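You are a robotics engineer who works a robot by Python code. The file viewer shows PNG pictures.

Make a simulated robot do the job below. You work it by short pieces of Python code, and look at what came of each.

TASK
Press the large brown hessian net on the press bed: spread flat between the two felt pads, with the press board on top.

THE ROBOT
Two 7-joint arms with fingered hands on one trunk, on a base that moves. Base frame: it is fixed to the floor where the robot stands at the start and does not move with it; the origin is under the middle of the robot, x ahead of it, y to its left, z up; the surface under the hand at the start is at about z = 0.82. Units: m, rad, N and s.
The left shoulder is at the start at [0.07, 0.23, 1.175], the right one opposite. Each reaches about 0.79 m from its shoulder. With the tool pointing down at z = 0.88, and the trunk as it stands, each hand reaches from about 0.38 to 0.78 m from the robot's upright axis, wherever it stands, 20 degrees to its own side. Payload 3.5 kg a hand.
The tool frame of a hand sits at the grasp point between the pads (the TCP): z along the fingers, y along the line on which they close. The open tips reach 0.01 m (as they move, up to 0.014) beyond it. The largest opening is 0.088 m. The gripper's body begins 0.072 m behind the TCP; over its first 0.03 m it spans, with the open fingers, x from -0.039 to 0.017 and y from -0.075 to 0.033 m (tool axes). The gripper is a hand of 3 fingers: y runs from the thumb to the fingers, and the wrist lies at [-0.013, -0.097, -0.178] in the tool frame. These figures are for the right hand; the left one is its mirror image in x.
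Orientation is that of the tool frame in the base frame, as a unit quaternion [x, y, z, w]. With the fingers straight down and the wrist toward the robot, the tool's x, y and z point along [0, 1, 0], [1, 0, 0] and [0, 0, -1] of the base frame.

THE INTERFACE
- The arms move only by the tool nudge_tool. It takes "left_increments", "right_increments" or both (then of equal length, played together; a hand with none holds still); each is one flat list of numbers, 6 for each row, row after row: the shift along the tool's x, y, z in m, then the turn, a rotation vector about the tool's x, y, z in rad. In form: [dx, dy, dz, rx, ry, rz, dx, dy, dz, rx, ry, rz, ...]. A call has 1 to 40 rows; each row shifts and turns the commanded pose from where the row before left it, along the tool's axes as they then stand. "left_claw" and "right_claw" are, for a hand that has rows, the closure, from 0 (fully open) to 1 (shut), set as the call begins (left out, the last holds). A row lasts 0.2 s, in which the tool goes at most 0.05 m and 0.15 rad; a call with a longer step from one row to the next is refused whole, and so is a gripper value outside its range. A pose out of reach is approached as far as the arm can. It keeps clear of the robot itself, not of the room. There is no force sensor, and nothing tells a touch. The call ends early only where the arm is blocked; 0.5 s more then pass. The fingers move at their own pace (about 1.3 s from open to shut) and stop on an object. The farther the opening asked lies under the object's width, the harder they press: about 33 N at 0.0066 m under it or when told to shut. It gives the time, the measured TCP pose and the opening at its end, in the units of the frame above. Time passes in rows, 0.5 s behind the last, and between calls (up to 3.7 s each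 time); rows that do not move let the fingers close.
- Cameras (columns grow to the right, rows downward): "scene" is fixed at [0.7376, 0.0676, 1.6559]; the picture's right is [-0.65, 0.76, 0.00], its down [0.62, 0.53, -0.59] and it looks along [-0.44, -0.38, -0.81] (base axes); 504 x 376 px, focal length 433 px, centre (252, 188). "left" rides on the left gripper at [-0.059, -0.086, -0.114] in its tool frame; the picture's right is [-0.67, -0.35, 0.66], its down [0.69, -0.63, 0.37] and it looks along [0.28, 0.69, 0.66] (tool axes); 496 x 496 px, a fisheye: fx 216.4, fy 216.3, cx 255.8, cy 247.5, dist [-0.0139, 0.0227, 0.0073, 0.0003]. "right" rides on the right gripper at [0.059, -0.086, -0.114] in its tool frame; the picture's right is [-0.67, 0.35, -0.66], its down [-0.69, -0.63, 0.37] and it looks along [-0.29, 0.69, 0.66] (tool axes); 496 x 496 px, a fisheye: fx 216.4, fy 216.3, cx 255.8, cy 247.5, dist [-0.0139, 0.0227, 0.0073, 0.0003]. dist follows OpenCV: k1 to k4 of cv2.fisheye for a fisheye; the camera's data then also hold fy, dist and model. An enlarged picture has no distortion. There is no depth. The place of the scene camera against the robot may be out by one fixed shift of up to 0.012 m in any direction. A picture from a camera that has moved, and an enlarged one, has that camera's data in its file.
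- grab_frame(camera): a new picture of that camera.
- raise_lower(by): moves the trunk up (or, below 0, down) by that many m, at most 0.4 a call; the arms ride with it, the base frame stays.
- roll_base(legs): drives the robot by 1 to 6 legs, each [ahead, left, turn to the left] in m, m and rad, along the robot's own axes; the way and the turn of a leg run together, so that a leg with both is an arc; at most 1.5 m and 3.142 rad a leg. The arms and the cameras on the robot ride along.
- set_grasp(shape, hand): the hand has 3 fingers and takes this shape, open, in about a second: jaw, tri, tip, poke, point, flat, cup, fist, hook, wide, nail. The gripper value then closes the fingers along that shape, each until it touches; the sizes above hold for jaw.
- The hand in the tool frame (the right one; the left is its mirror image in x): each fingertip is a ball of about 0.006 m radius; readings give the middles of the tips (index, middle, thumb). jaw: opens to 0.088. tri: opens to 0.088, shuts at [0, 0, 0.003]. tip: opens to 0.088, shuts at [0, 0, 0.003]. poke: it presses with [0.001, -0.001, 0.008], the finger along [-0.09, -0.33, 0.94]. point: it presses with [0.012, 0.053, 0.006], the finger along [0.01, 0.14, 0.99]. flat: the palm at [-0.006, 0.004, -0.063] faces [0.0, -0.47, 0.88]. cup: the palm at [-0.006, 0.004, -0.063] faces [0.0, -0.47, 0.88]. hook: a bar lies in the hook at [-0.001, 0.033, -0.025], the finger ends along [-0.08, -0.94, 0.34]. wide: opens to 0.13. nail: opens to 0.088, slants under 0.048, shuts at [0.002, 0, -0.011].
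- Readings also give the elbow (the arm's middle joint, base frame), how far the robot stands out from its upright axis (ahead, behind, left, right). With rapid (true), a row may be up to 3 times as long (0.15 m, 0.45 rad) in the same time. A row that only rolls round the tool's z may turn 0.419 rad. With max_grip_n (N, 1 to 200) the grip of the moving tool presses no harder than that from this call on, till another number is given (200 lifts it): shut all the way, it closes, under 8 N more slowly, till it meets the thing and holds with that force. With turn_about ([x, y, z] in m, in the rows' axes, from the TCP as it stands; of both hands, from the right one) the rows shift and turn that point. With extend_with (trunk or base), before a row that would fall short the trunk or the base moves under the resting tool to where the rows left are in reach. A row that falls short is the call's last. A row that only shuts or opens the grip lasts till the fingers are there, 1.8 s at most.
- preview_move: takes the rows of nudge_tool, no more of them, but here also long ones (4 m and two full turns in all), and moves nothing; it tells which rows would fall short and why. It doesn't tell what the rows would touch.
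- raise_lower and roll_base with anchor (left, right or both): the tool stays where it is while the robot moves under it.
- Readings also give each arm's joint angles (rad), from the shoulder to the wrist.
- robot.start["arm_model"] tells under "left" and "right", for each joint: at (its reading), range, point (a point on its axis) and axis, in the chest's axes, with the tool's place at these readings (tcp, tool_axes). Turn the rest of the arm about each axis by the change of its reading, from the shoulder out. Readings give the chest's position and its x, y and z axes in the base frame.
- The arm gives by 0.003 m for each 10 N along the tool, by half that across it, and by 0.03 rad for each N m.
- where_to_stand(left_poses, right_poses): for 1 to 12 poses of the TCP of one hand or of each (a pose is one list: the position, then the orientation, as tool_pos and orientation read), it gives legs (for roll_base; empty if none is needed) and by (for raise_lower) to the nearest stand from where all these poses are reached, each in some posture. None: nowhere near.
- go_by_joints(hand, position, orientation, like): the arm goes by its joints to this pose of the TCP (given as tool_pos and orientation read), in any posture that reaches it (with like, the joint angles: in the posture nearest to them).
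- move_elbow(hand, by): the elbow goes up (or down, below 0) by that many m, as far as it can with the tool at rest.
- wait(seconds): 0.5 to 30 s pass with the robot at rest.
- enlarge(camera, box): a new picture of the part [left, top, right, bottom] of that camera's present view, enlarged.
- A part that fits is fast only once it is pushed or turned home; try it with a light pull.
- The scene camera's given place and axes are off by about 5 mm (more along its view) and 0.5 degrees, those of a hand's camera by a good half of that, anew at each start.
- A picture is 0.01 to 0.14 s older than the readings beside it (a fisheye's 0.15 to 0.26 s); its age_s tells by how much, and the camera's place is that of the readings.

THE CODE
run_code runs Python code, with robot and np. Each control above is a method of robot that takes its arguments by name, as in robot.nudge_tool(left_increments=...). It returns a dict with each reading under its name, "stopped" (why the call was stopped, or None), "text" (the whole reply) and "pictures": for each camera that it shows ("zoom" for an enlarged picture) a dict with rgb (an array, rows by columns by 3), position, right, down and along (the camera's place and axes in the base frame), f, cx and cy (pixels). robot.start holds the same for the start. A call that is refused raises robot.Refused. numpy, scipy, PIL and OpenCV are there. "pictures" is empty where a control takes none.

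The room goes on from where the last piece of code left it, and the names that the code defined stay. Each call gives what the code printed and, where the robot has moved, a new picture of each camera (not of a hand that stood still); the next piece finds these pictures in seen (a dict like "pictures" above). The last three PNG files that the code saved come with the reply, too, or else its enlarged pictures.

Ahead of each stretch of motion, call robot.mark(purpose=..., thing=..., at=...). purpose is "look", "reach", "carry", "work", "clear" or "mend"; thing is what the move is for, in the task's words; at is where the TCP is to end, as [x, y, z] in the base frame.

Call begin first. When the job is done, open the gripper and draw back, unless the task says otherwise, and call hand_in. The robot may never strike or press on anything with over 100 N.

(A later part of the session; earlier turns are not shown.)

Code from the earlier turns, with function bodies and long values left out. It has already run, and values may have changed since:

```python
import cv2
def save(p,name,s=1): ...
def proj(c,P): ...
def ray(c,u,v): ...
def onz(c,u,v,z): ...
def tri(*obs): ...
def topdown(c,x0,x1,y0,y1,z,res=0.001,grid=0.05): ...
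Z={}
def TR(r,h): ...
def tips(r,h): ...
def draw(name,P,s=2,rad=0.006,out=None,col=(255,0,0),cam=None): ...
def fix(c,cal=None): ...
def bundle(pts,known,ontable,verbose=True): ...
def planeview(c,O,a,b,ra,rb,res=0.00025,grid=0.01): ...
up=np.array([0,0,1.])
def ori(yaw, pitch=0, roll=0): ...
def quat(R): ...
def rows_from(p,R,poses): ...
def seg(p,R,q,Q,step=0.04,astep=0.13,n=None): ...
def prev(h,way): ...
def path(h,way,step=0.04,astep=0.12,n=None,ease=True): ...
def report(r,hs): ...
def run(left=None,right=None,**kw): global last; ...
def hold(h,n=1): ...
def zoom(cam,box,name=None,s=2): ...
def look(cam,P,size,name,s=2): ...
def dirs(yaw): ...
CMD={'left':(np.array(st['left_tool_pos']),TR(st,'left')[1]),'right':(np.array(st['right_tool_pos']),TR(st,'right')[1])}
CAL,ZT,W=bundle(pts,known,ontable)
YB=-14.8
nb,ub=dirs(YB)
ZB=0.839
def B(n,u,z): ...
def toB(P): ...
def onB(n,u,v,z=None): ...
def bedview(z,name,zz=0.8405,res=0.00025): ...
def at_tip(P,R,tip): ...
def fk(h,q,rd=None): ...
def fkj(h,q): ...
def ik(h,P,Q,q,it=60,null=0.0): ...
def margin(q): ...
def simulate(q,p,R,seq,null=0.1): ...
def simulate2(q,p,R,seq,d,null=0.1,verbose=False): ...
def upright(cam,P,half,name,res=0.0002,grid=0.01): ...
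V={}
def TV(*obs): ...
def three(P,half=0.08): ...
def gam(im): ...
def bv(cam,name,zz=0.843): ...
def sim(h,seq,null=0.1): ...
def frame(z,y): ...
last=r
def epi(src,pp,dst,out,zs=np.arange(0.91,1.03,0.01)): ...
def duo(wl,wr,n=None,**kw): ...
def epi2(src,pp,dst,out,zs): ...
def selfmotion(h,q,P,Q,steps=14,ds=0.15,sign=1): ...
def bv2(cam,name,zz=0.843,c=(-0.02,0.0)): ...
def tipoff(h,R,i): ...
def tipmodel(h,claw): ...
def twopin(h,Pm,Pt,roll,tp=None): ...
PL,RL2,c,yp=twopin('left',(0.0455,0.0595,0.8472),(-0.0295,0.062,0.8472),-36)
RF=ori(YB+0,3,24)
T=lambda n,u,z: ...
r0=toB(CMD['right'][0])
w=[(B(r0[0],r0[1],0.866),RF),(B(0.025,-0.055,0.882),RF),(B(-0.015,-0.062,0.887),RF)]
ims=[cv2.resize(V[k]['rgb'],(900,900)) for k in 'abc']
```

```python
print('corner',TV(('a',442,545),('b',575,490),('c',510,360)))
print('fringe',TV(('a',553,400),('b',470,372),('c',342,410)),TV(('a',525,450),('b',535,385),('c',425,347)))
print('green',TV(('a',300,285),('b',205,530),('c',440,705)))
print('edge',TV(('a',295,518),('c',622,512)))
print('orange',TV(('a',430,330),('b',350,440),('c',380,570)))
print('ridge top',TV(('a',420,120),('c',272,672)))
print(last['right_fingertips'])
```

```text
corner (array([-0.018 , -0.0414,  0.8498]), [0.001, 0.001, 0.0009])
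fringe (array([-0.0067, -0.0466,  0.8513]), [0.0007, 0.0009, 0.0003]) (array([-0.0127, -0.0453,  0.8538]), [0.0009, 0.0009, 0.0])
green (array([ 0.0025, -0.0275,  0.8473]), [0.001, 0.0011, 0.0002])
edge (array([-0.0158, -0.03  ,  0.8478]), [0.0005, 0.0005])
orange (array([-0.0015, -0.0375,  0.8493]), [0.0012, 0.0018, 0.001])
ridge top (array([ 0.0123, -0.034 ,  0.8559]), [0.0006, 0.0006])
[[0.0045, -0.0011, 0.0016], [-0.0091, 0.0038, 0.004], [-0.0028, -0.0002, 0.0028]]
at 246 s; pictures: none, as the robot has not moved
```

```python
RF2=ori(YB+3,8,24); o=tipoff('right',RF2,1); print(o,tipoff('right',RF2,2))
T=lambda n,u,z:B(n-o[0],u-o[1],z-o[2])
p1=path('right',[(T(-0.008,-0.042,0.868),RF2),(T(-0.010,-0.038,0.857),RF2),(T(-0.013,-0.039,0.8482),RF2)],step=0.012)
p2=[(T(-0.013-0.028*s,-0.039-0.015*s,0.8478),RF2) for s in np.linspace(0,1,7)[1:]]
print(robot.preview_move(right_increments=rows_from(*CMD['right'],p1+p2))['text'].split('\n')[0])
robot.mark(purpose='work',thing='large brown hessian net',at=list(p2[-1][0]))
run(right=p1+p2)
print([toB(t) for t in tips(last,'left')],[toB(t) for t in tips(last,'right')])
bv2('scene','s'); bv2('left','l'); bv2('right','r')
```

```text
[ 0.0051 -0.0064 -0.0068] [ 0.0004 -0.0014 -0.0037]
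every row is in reach
t 250.6 stopped None chest [-0.0963, 0.0004, 1.1496]
right pos [ 0.3166 -0.1684  0.8564] err [0.0016 0.0014 0.0018] rot err [ 0.0038 -0.0076  0.0009] w 0.0
  tips tool [[0.0069, -0.0022, 0.0025], [-0.0097, 0.0044, 0.003], [-0.0025, 0.0023, 0.0027]] 
  tips [[0.3159, -0.1608, 0.8566], [0.3203, -0.1769, 0.8504], [0.3191, -0.1701, 0.8533]] 
  q [0.099, 0.45, -0.255, 2.354, 0.646, -1.538, 1.34] elbow [-0.0379, -0.3606, 0.8698]
[array([0.0428, 0.0487, 0.8547]), array([0.0458, 0.0589, 0.8485]), array([-0.0348,  0.0599,  0.8477])] [array([-0.0476, -0.0386,  0.8566]), array([-0.0392, -0.0531,  0.8504]), array([-0.0421, -0.0468,  0.8533])]
at 252 s; pictures: scene, right, s.png, l.png, r.png
```

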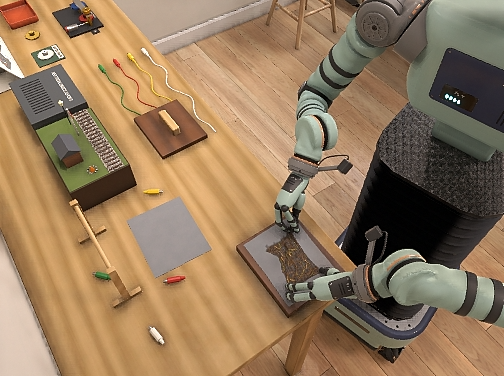

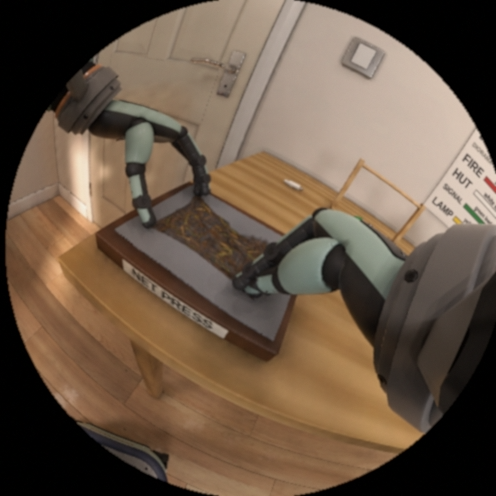

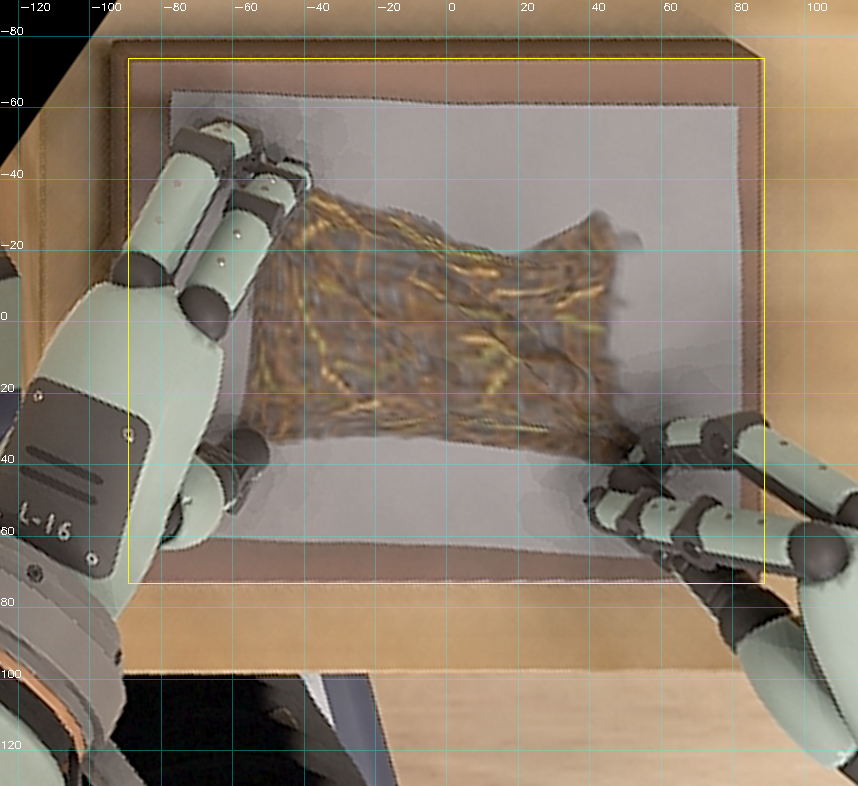

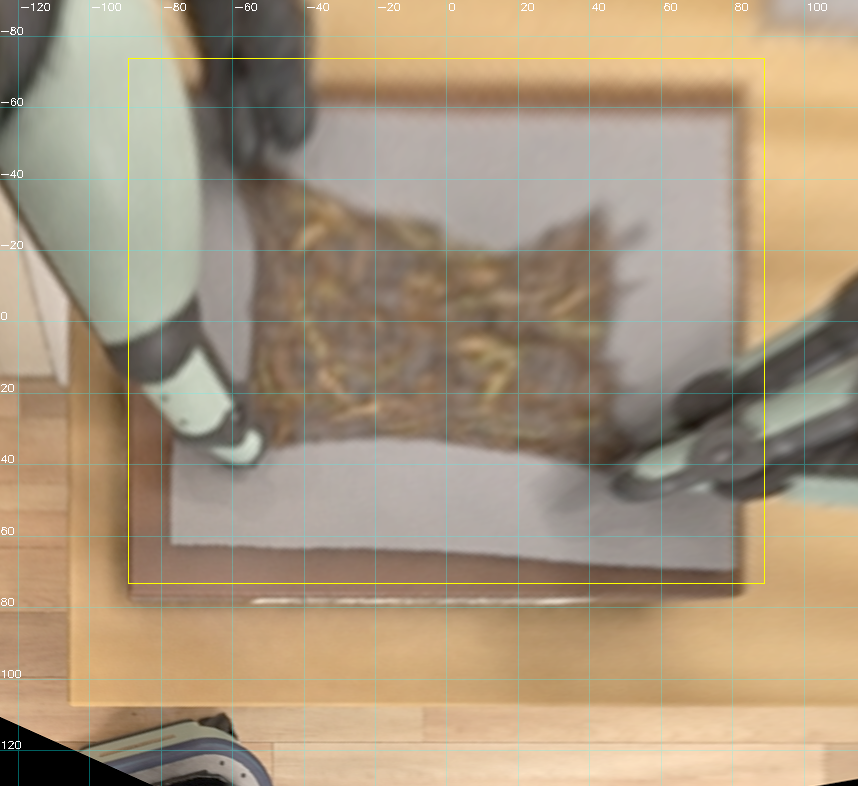

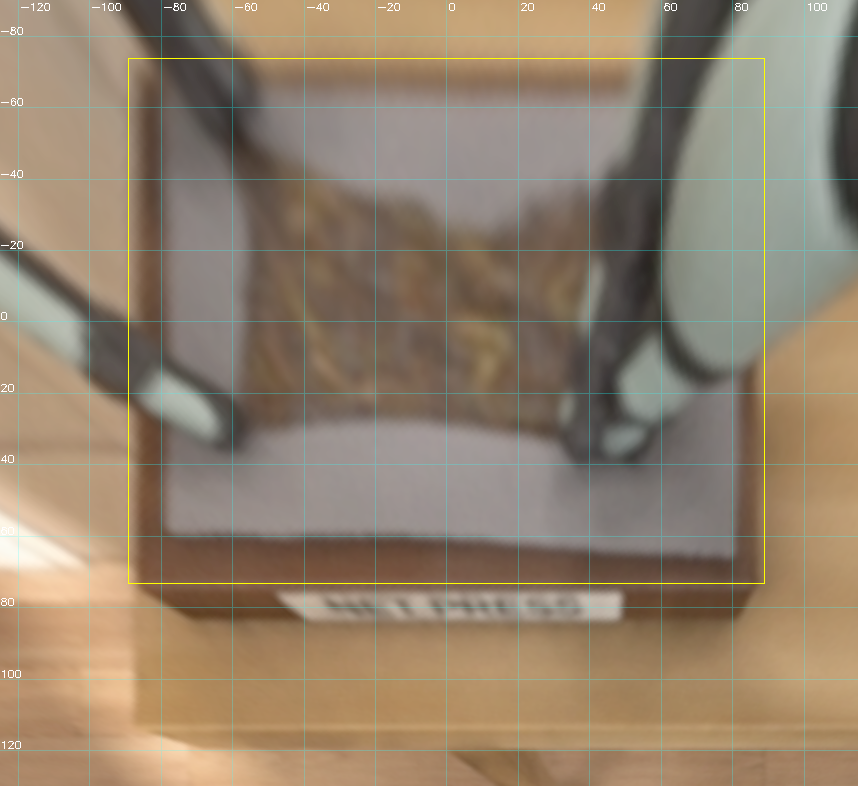

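```python
pL,pR=W['postL'],W['postR']; print(pL,pR)
a=(pR-pL); a[2]=0; a/=np.linalg.norm(a); nrm=np.cross(up,a); 
O=(pL+pR)/2; O[2]=0.94
cam=fix(Z['n1']); print(cam['position'])
if nrm@(cam['position']-O)<0: nrm=-nrm
im1=planeview(cam,O+nrm*0.004,a,-up,(-0.09,0.09),(-0.02,0.08),res=0.00018,grid=0.01)
save(gam(im1),'p1.png')
z=look('scene',B(0,0,ZB),0.16,None)
im2=planeview(fix(z),B(0,0,0.847),-ub,-nb,(-0.09,0.09),(-0.06,0.06),res=0.00018,grid=0.01)
save(gam(im2),'p2.png')
```

```text
[ 0.6377 -0.3341  0.9514] [ 0.5935 -0.4986  0.952 ]
[ 0.2659 -0.1667  0.9712]
at 254 s; pictures: p1.png, p2.png
```

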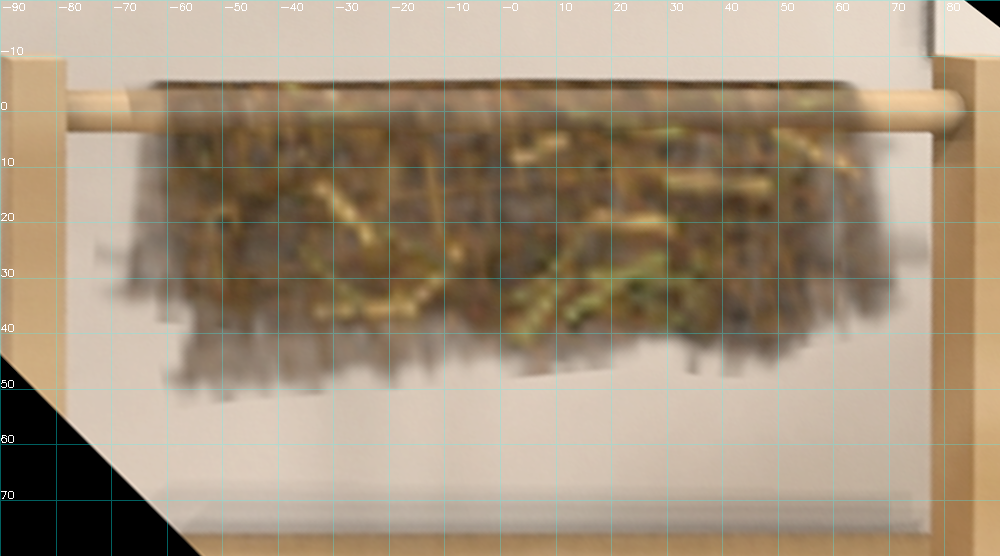

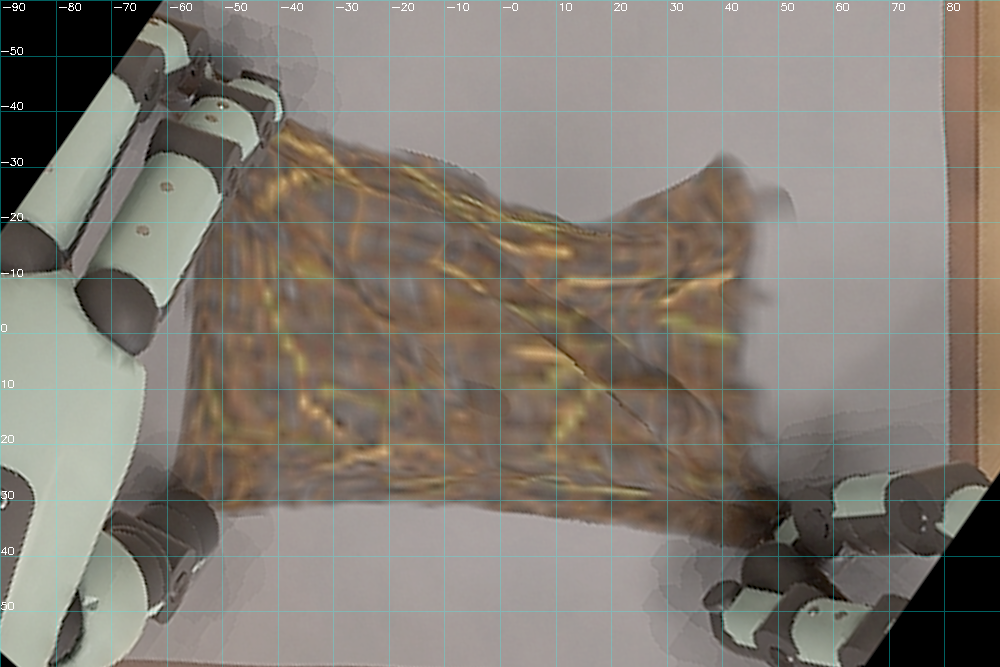

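```python
PR,RR5,c,yp=twopin('right',(0.025,-0.040,0.848),(-0.034,-0.046,0.848),20); print(toB(PR),c,yp)
r0=toB(CMD['right'][0])
robot.mark(purpose='reach',thing='large brown hessian net',at=list(PR))
run(right=path('right',[(B(r0[0],r0[1],0.868),RF2)],step=0.012))
w=[(B(-0.03,-0.048,0.877),RF2),(PR+up*0.025-ub*0.004,RR5)]
print(prev('right',w).split('\n')[0])
run(right=path('right',w,step=0.015),right_claw=c,max_grip_n=1)
print([toB(t) for t in tips(last,'right')])
three(B(-0.005,-0.035,0.848),0.055)
```

```text
[-0.0055 -0.0399  0.8522] 0.4848802838973097 (np.float64(13.979623815191994), np.float64(4.001226852120889))
t 254.8 stopped None chest [-0.096, -0.0001, 1.1495]
right pos [ 0.3147 -0.1693  0.8687] err [-0.0003  0.0005  0.0007] rot err [ 0.0048 -0.0009 -0.0034] w 0.0
  tips tool [[0.0069, -0.0022, 0.0025], [-0.0096, 0.0028, 0.0033], [-0.0025, 0.0023, 0.0027]] 
  tips [[0.314, -0.1617, 0.8689], [0.3168, -0.1773, 0.8622], [0.3172, -0.171, 0.8656]] 
  q [0.122, 0.443, -0.237, 2.388, 0.695, -1.62, 1.37] elbow [-0.0294, -0.3623, 0.8656]
every row is in reach
t 256.1 stopped None chest [-0.0952, -0.0002, 1.1494]
right pos [ 0.3548 -0.177   0.8762] err [-0.0004 -0.0004 -0.001 ] rot err [ 0.0042 -0.0016 -0.0039] w 0.0435
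  tips tool [[0.0049, 0.0278, 0.0038], [-0.0092, 0.0293, 0.0031], [0.0002, -0.0295, 0.0019]] 
  tips [[0.3828, -0.1716, 0.8763], [0.3843, -0.1851, 0.8722], [0.3255, -0.1756, 0.8724]] 
  q [0.319, 0.548, -0.188, 2.211, 1.009, -1.665, 1.239] elbow [0.0342, -0.3838, 0.8926]
[array([ 0.0199, -0.032 ,  0.8763]), array([ 0.0248, -0.0446,  0.8722]), array([-0.0344, -0.0505,  0.8724])]
at 256 s; pictures: scene, right, a.png, b.png, c.png
```

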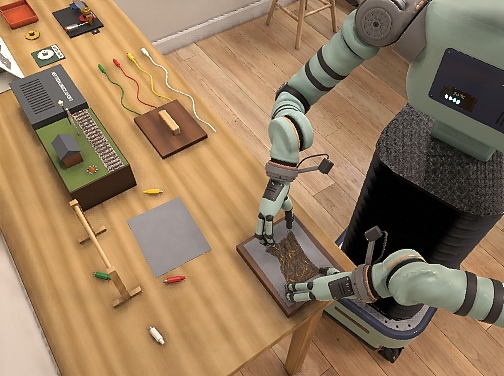

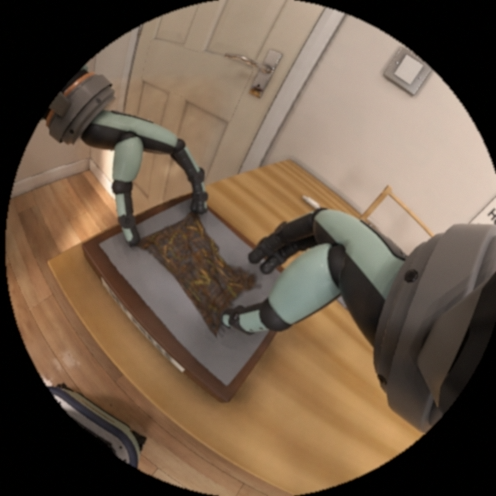

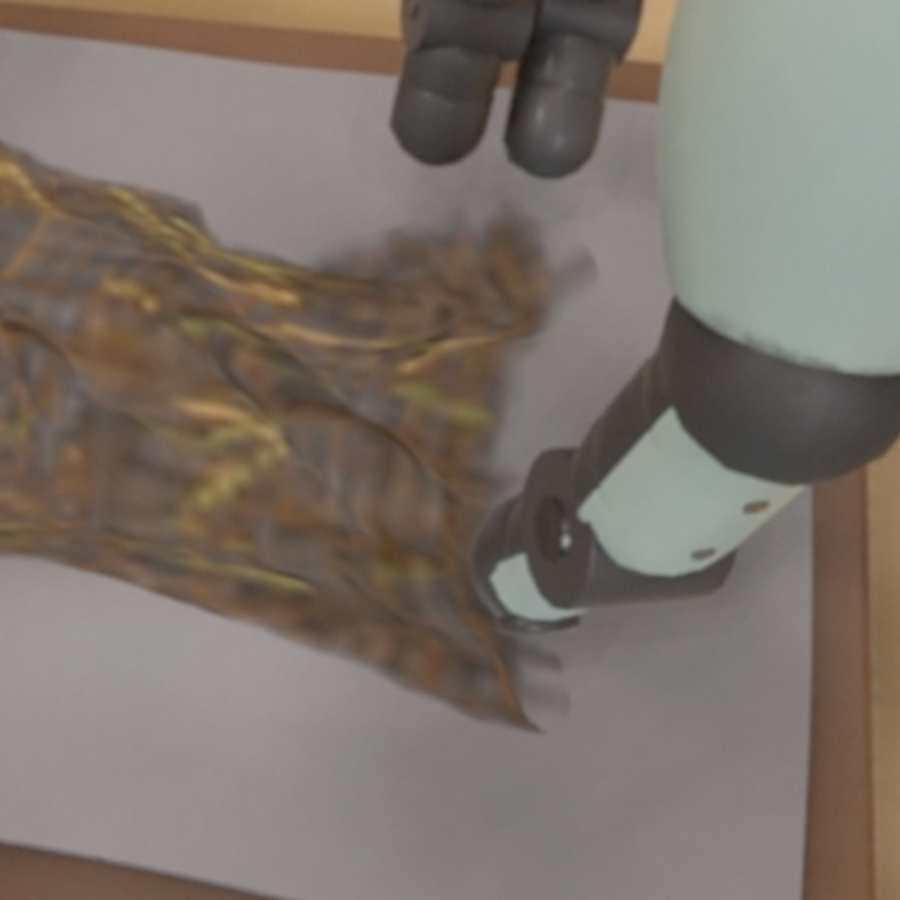

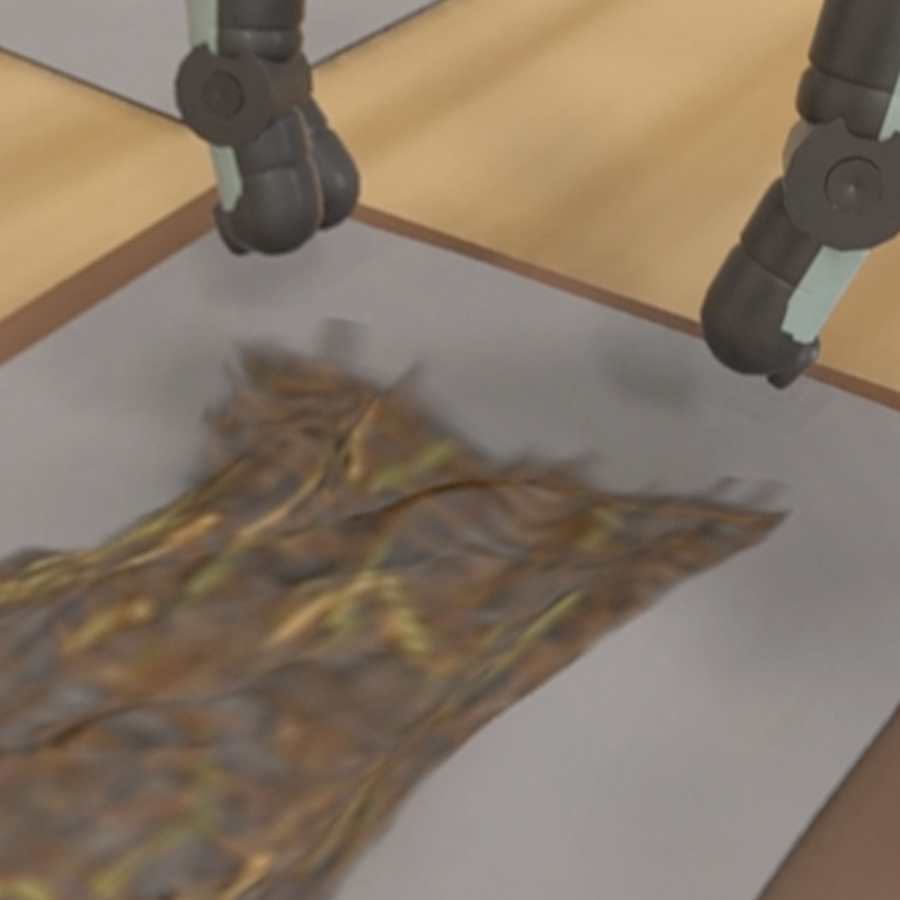

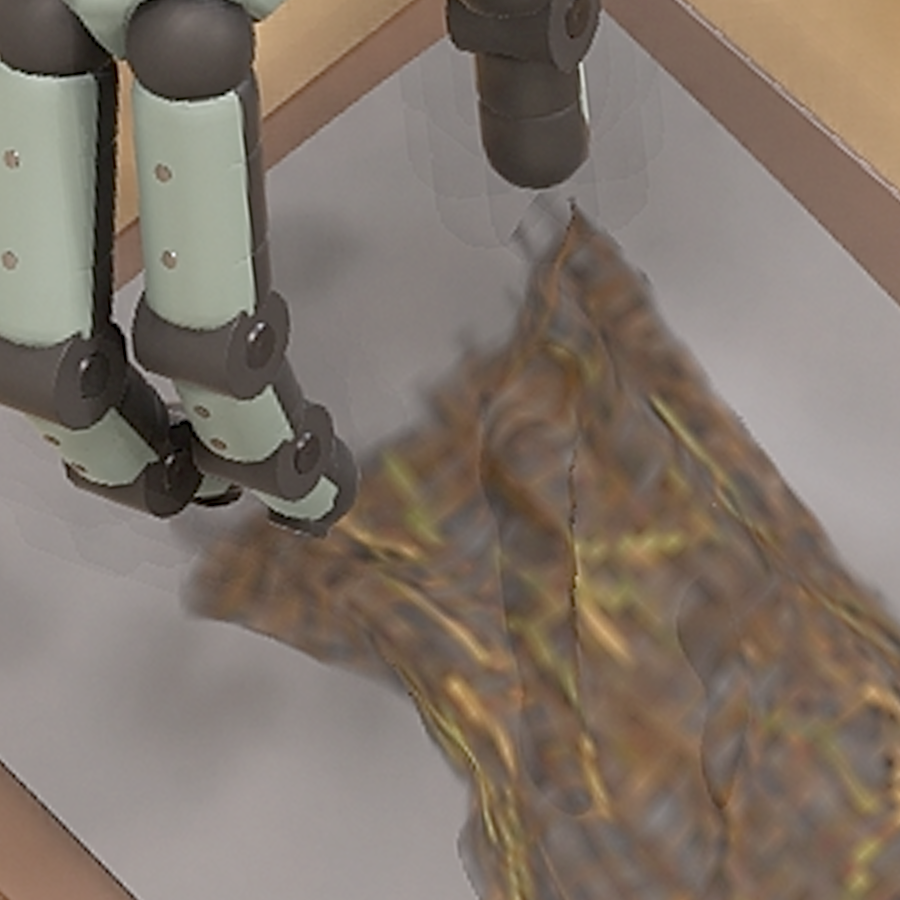

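```python
print('near',TV(('a',542,732),('b',788,512),('c',573,203)))
print('far',TV(('a',510,218),('b',243,348),('c',185,608)))
print('far fringe',TV(('a',592,258),('b',345,322)))
print('orange',TV(('a',535,328),('b',378,398)))
print('green',TV(('a',490,418),('b',452,452),('c',390,460)))
print('yg',TV(('a',410,572),('b',598,525),('c',575,365)))
print('ygv',TV(('a',200,495),('b',420,645),('c',680,543)))
```

```text
near (array([-0.0411, -0.0507,  0.8459]), [0.002, 0.0022, 0.0004])
far (array([ 0.0326, -0.0392,  0.8478]), [0.0021, 0.0018, 0.0019])
far fringe (array([ 0.0232, -0.0492,  0.8504]), [0.0023, 0.0023])
orange (array([ 0.0138, -0.043 ,  0.8457]), [0.0027, 0.0027])
green (array([-0.0001, -0.0396,  0.8448]), [0.0023, 0.0026, 0.0007])
yg (array([-0.0247, -0.0333,  0.8481]), [0.0019, 0.0021, 0.0003])
ygv (array([-0.0176, -0.0068,  0.847 ]), [0.0019, 0.0023, 0.0005])
at 256 s; pictures: none, as the robot has not moved
```

```python
tp=last['right_fingertips']
P0,R0_,_,yp=twopin('right',(0.0255,-0.0395,0.8475),(-0.034,-0.0465,0.8475),20,tp=tp); print(toB(P0),yp)
P1,R1_,c1_,yp=twopin('right',(0.037,-0.047,0.8473),(-0.038,-0.052,0.8473),20); print(toB(P1),c1_,yp)
P2,R2_,c2_,yp=twopin('right',(0.048,-0.056,0.8473),(-0.041,-0.058,0.8473),20); print(toB(P2),c2_,yp)
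robot.mark(purpose='work',thing='large brown hessian net',at=list(P2))
run(right=path('right',[(P0+up*0.009,R0_),(P0,R0_)],step=0.01))
print([toB(t) for t in tips(last,'right')])
run(right=path('right',[(P1,R1_)],n=2),right_claw=c1_)
print([toB(t) for t in tips(last,'left')],[toB(t) for t in tips(last,'right')])
bv2('scene','s'); bv2('left','l'); bv2('right','r')
```

```text
[-0.0053 -0.0398  0.8514] (np.float64(14.83976226670044), np.float64(4.223861779697913))
[-0.0013 -0.0462  0.8512] 0.2973199051828333 (np.float64(10.058899088274314), np.float64(3.398409611765084))
[ 0.0029 -0.0536  0.8509] 0.1340798453867297 (np.float64(6.41410014213889), np.float64(3.05106545781037))
t 257.5 stopped None chest [-0.0957, -0.0009, 1.1489]
right pos [ 0.3573 -0.1745  0.8538] err [ 0.0009 -0.0018  0.0024] rot err [-0.0007  0.0002  0.0007] w 0.0439
  tips tool [[0.0049, 0.0278, 0.0038], [-0.0092, 0.0293, 0.0031], [0.0011, -0.0285, 0.0032]] 
  tips [[0.3852, -0.1686, 0.8539], [0.387, -0.182, 0.8499], [0.3291, -0.1724, 0.8491]] 
  q [0.291, 0.534, -0.215, 2.157, 0.949, -1.564, 1.154] elbow [0.0259, -0.38, 0.8888]
[array([ 0.0214, -0.0284,  0.8539]), array([ 0.0266, -0.041 ,  0.8499]), array([-0.0318, -0.0465,  0.8491])]
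t 258.4 stopped None chest [-0.0949, 0.0004, 1.1488]
right pos [ 0.3604 -0.1798  0.8531] err [0.0017 0.0001 0.0019] rot err [ 0.001   0.0031 -0.0062] w 0.0627
  tips tool [[0.0055, 0.0378, 0.0025], [-0.0095, 0.0363, 0.0036], [0.002, -0.0378, 0.0025]] 
  tips [[0.3986, -0.1772, 0.8548], [0.3962, -0.1907, 0.8485], [0.3231, -0.1737, 0.8493]] 
  q [0.291, 0.506, -0.208, 2.162, 0.902, -1.623, 1.244] elbow [0.023, -0.3739, 0.8829]
[array([0.043 , 0.0488, 0.8547]), array([0.0459, 0.0589, 0.848 ]), array([-0.0346,  0.06  ,  0.8477])] [array([ 0.0366, -0.0333,  0.8548]), array([ 0.0377, -0.047 ,  0.8485]), array([-0.0372, -0.0493,  0.8493])]
at 258 s; pictures: scene, right, s.png, l.png, r.png
```

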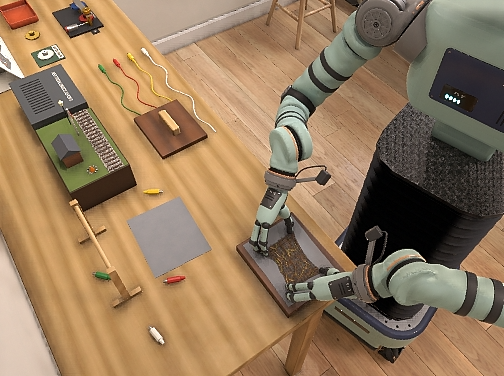

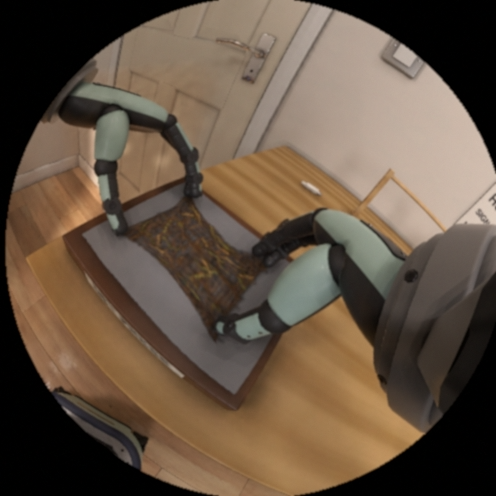

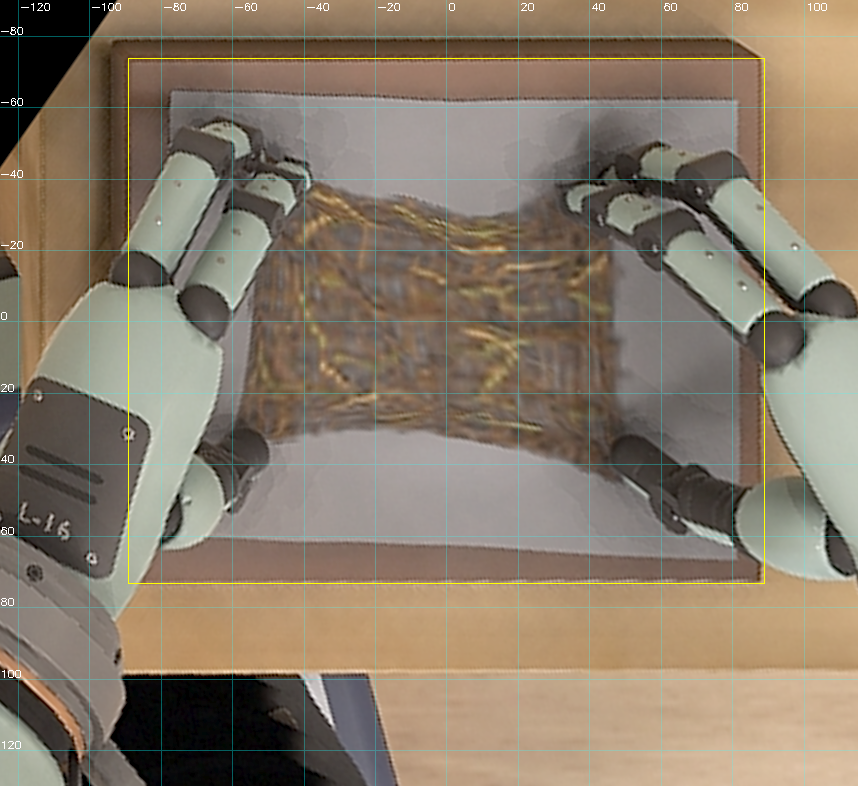

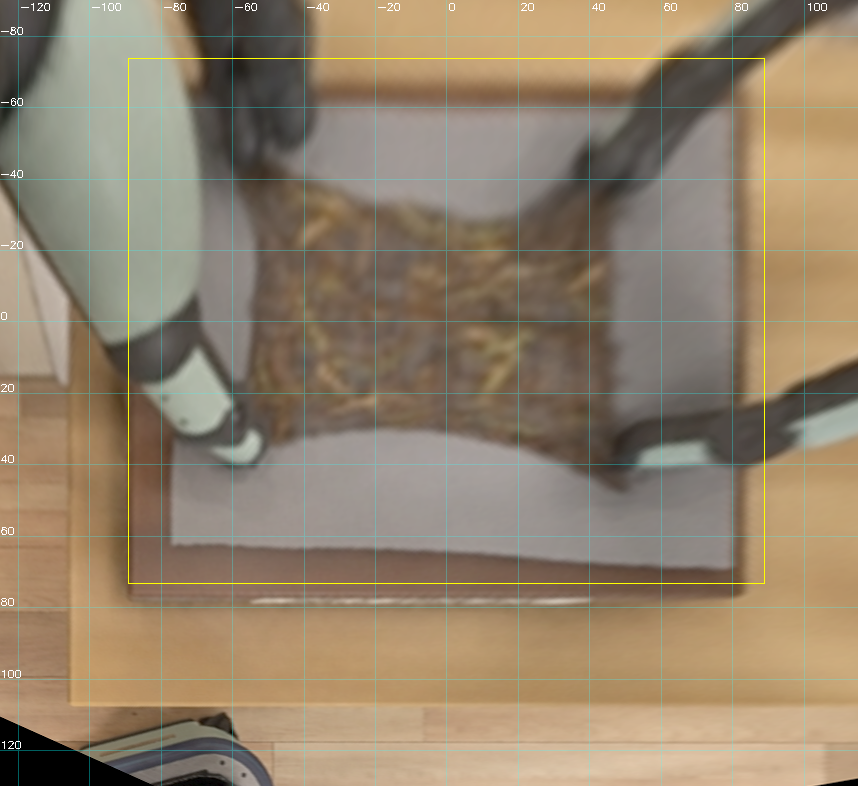

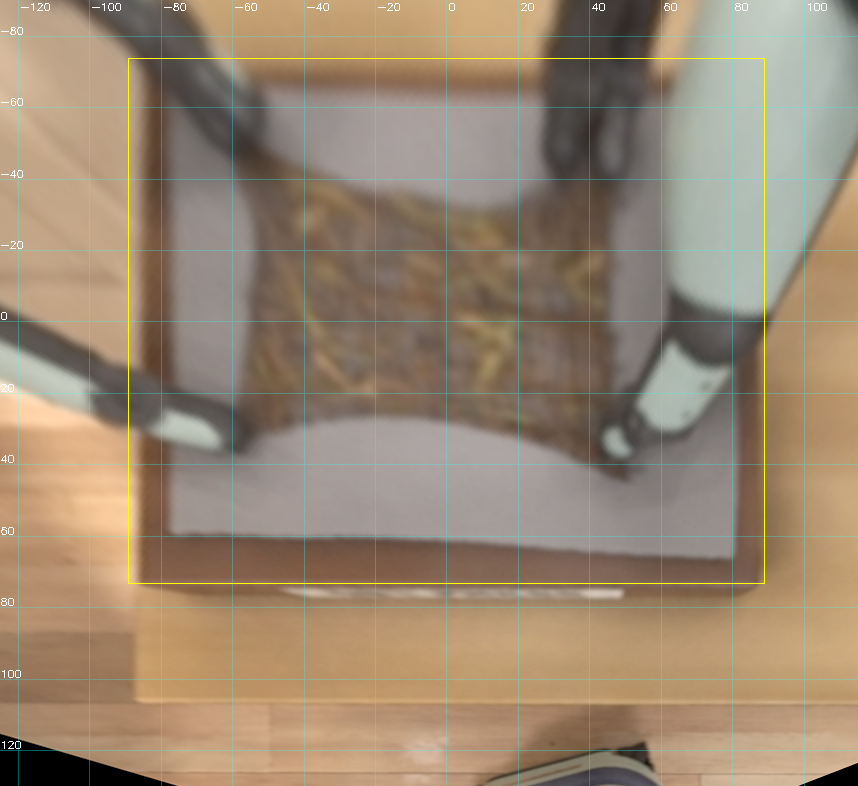

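```python
P2,R2_,c2_,yp=twopin('right',(0.046,-0.058,0.8473),(-0.041,-0.061,0.8473),20)
run(right=path('right',[(P2,R2_)],n=3),right_claw=c2_)
print([toB(t) for t in tips(last,'left')],[toB(t) for t in tips(last,'right')])
def top(name='p2',cam='scene',zz=0.845):
    z=look(cam,B(0,0,ZB),0.2 if cam=='scene' else 0.26,None)
    im=planeview(fix(z),B(0,0,zz),-ub,-nb,(-0.095,0.095),(-0.08,0.08),res=0.0002,grid=0.02); save(gam(im),name+'.png')
top('s'); top('l','left'); top('r','right')
```

```text
t 259.5 stopped None chest [-0.0952, 0.0001, 1.1488]
right pos [ 0.3588 -0.19    0.852 ] err [-0.0004  0.0003  0.001 ] rot err [0.0038 0.003  0.0038] w 0.0764
  tips tool [[0.0047, 0.0416, 0.0023], [-0.0091, 0.046, 0.0029], [0.0009, -0.0473, 0.0017]] 
  tips [[0.4007, -0.1902, 0.8536], [0.4037, -0.2034, 0.8485], [0.3122, -0.1825, 0.8483]] 
  q [0.274, 0.51, -0.188, 2.169, 0.895, -1.635, 1.271] elbow [0.0209, -0.3758, 0.8813]
[array([0.0428, 0.0486, 0.8548]), array([0.0457, 0.0588, 0.8481]), array([-0.0348,  0.0598,  0.8478])] [array([ 0.042 , -0.0453,  0.8536]), array([ 0.0482, -0.0574,  0.8485]), array([-0.0456, -0.0606,  0.8483])]
at 259 s; pictures: scene, right, s.png, l.png, r.png
```

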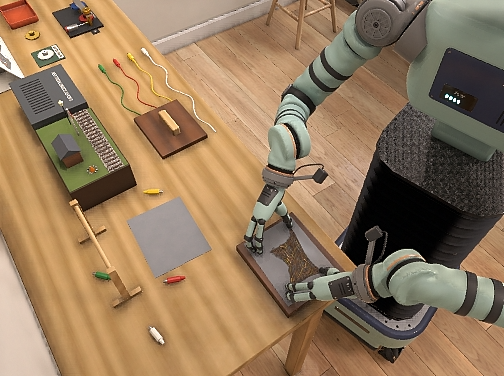

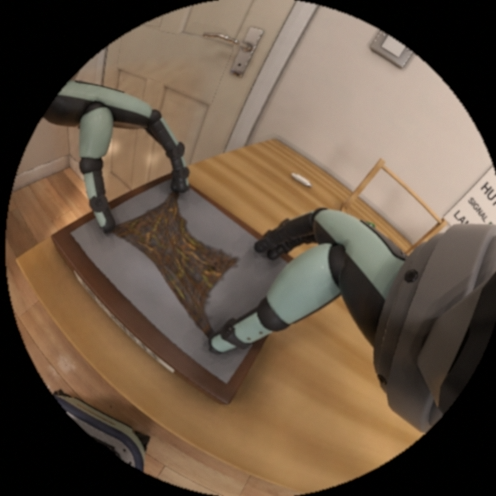

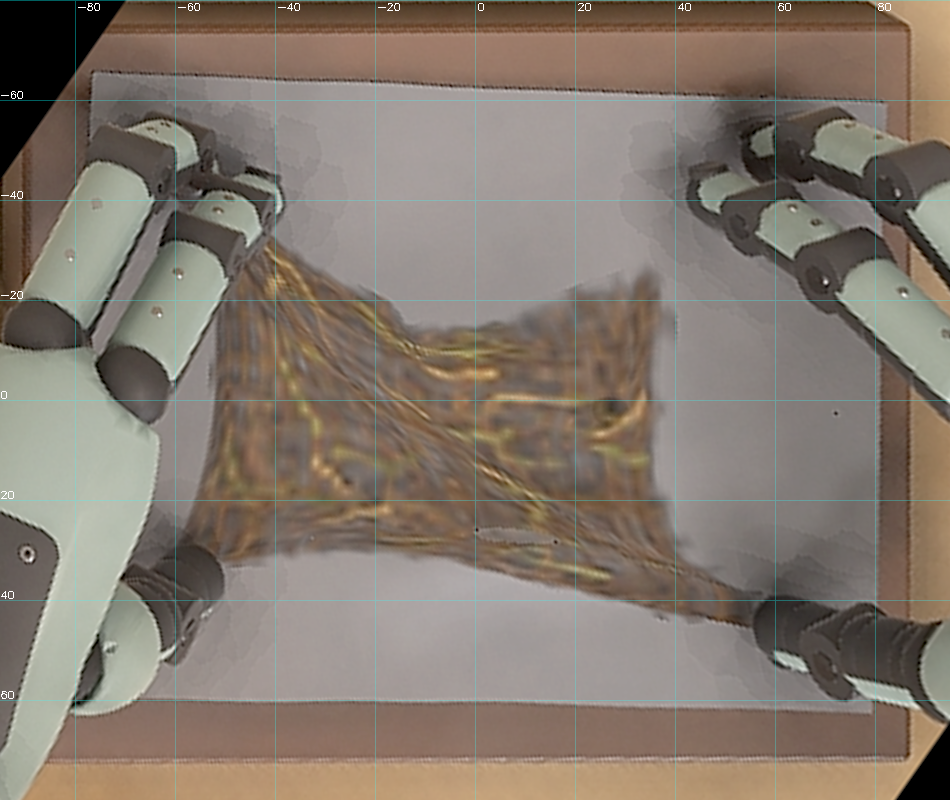

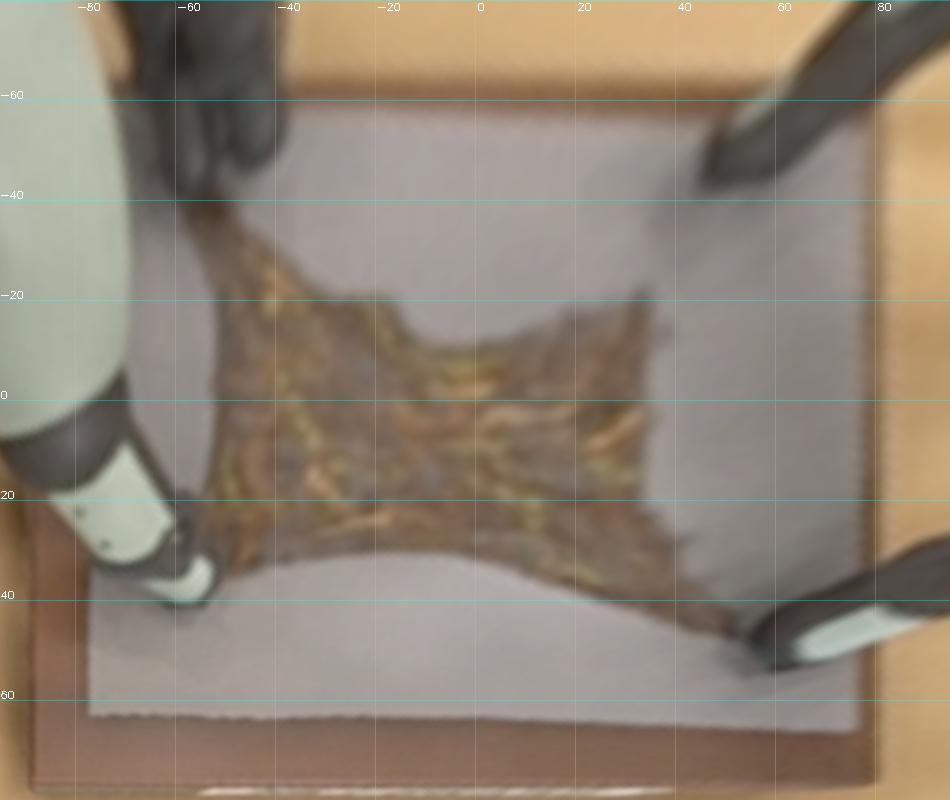

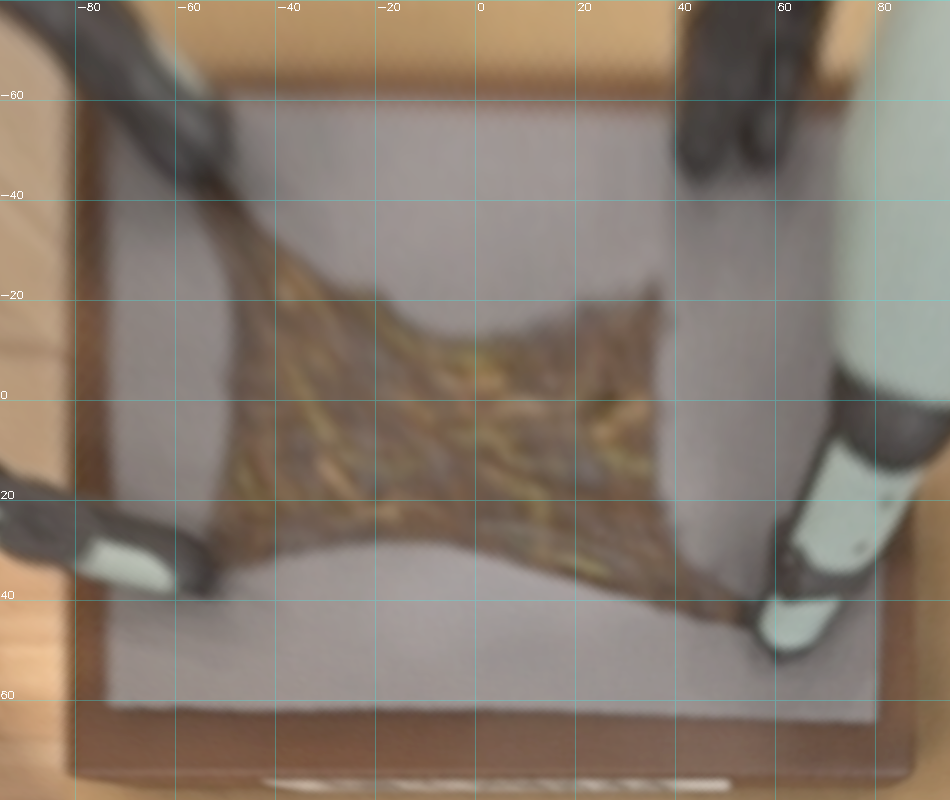

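```python
PR,RR6,c,yp=twopin('right',(0.010,-0.008,0.848),(-0.027,-0.003,0.848),3); print(toB(PR),c,yp)
robot.mark(purpose='reach',thing='large brown hessian net',at=list(PR))
run(right=path('right',[(P2+up*0.014,R2_)],n=2))
w=[(B(-0.004,-0.035,0.878),ori(YB+3,2,12)),(PR+up*0.026-ub*0.002,RR6)]
print(prev('right',w).split('\n')[0])
run(right=path('right',w,step=0.02)+[w[-1]]*2,right_claw=c,max_grip_n=200)
print([toB(t) for t in tips(last,'right')])
top('s'); top('l','left'); top('r','right')
```

```text
[-0.0091 -0.0012  0.8514] 0.7475940615263968 (np.float64(6.987751626931316), np.float64(1.4305806943532504))
t 260.2 stopped None chest [-0.0946, -0.0001, 1.1487]
right pos [ 0.3583 -0.1889  0.865 ] err [-0.0009  0.0014  0.    ] rot err [0.0023 0.0017 0.0035] w 0.0746
  tips tool [[0.0045, 0.043, 0.0032], [-0.0084, 0.0432, 0.0026], [0.0002, -0.044, 0.0024]] 
  tips [[0.4016, -0.1891, 0.8658], [0.4005, -0.2014, 0.8619], [0.315, -0.1823, 0.8605]] 
  q [0.291, 0.515, -0.178, 2.197, 0.929, -1.688, 1.304] elbow [0.0244, -0.3804, 0.8848]
every row is in reach
t 262.1 stopped None chest [-0.0953, -0.0012, 1.1497]
right pos [ 0.3635 -0.1358  0.8785] err [0.0014 0.0005 0.0011] rot err [ 0.0001 -0.0054 -0.0032] w 0.0207
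  tips tool [[0.0047, 0.0159, 0.0036], [-0.0087, 0.0153, 0.003], [-0.0003, -0.0165, 0.0024]] 
  tips [[0.38, -0.1332, 0.8756], [0.3776, -0.1464, 0.8755], [0.3472, -0.1337, 0.8756]] 
  q [0.524, 0.328, -0.398, 2.147, 0.862, -2.25, 1.569] elbow [0.0939, -0.3081, 0.8843]
[array([0.0074, 0.0045, 0.8756]), array([ 0.0084, -0.0089,  0.8755]), array([-0.0242, -0.0044,  0.8756])]
at 263 s; pictures: scene, right, s.png, l.png, r.png
```

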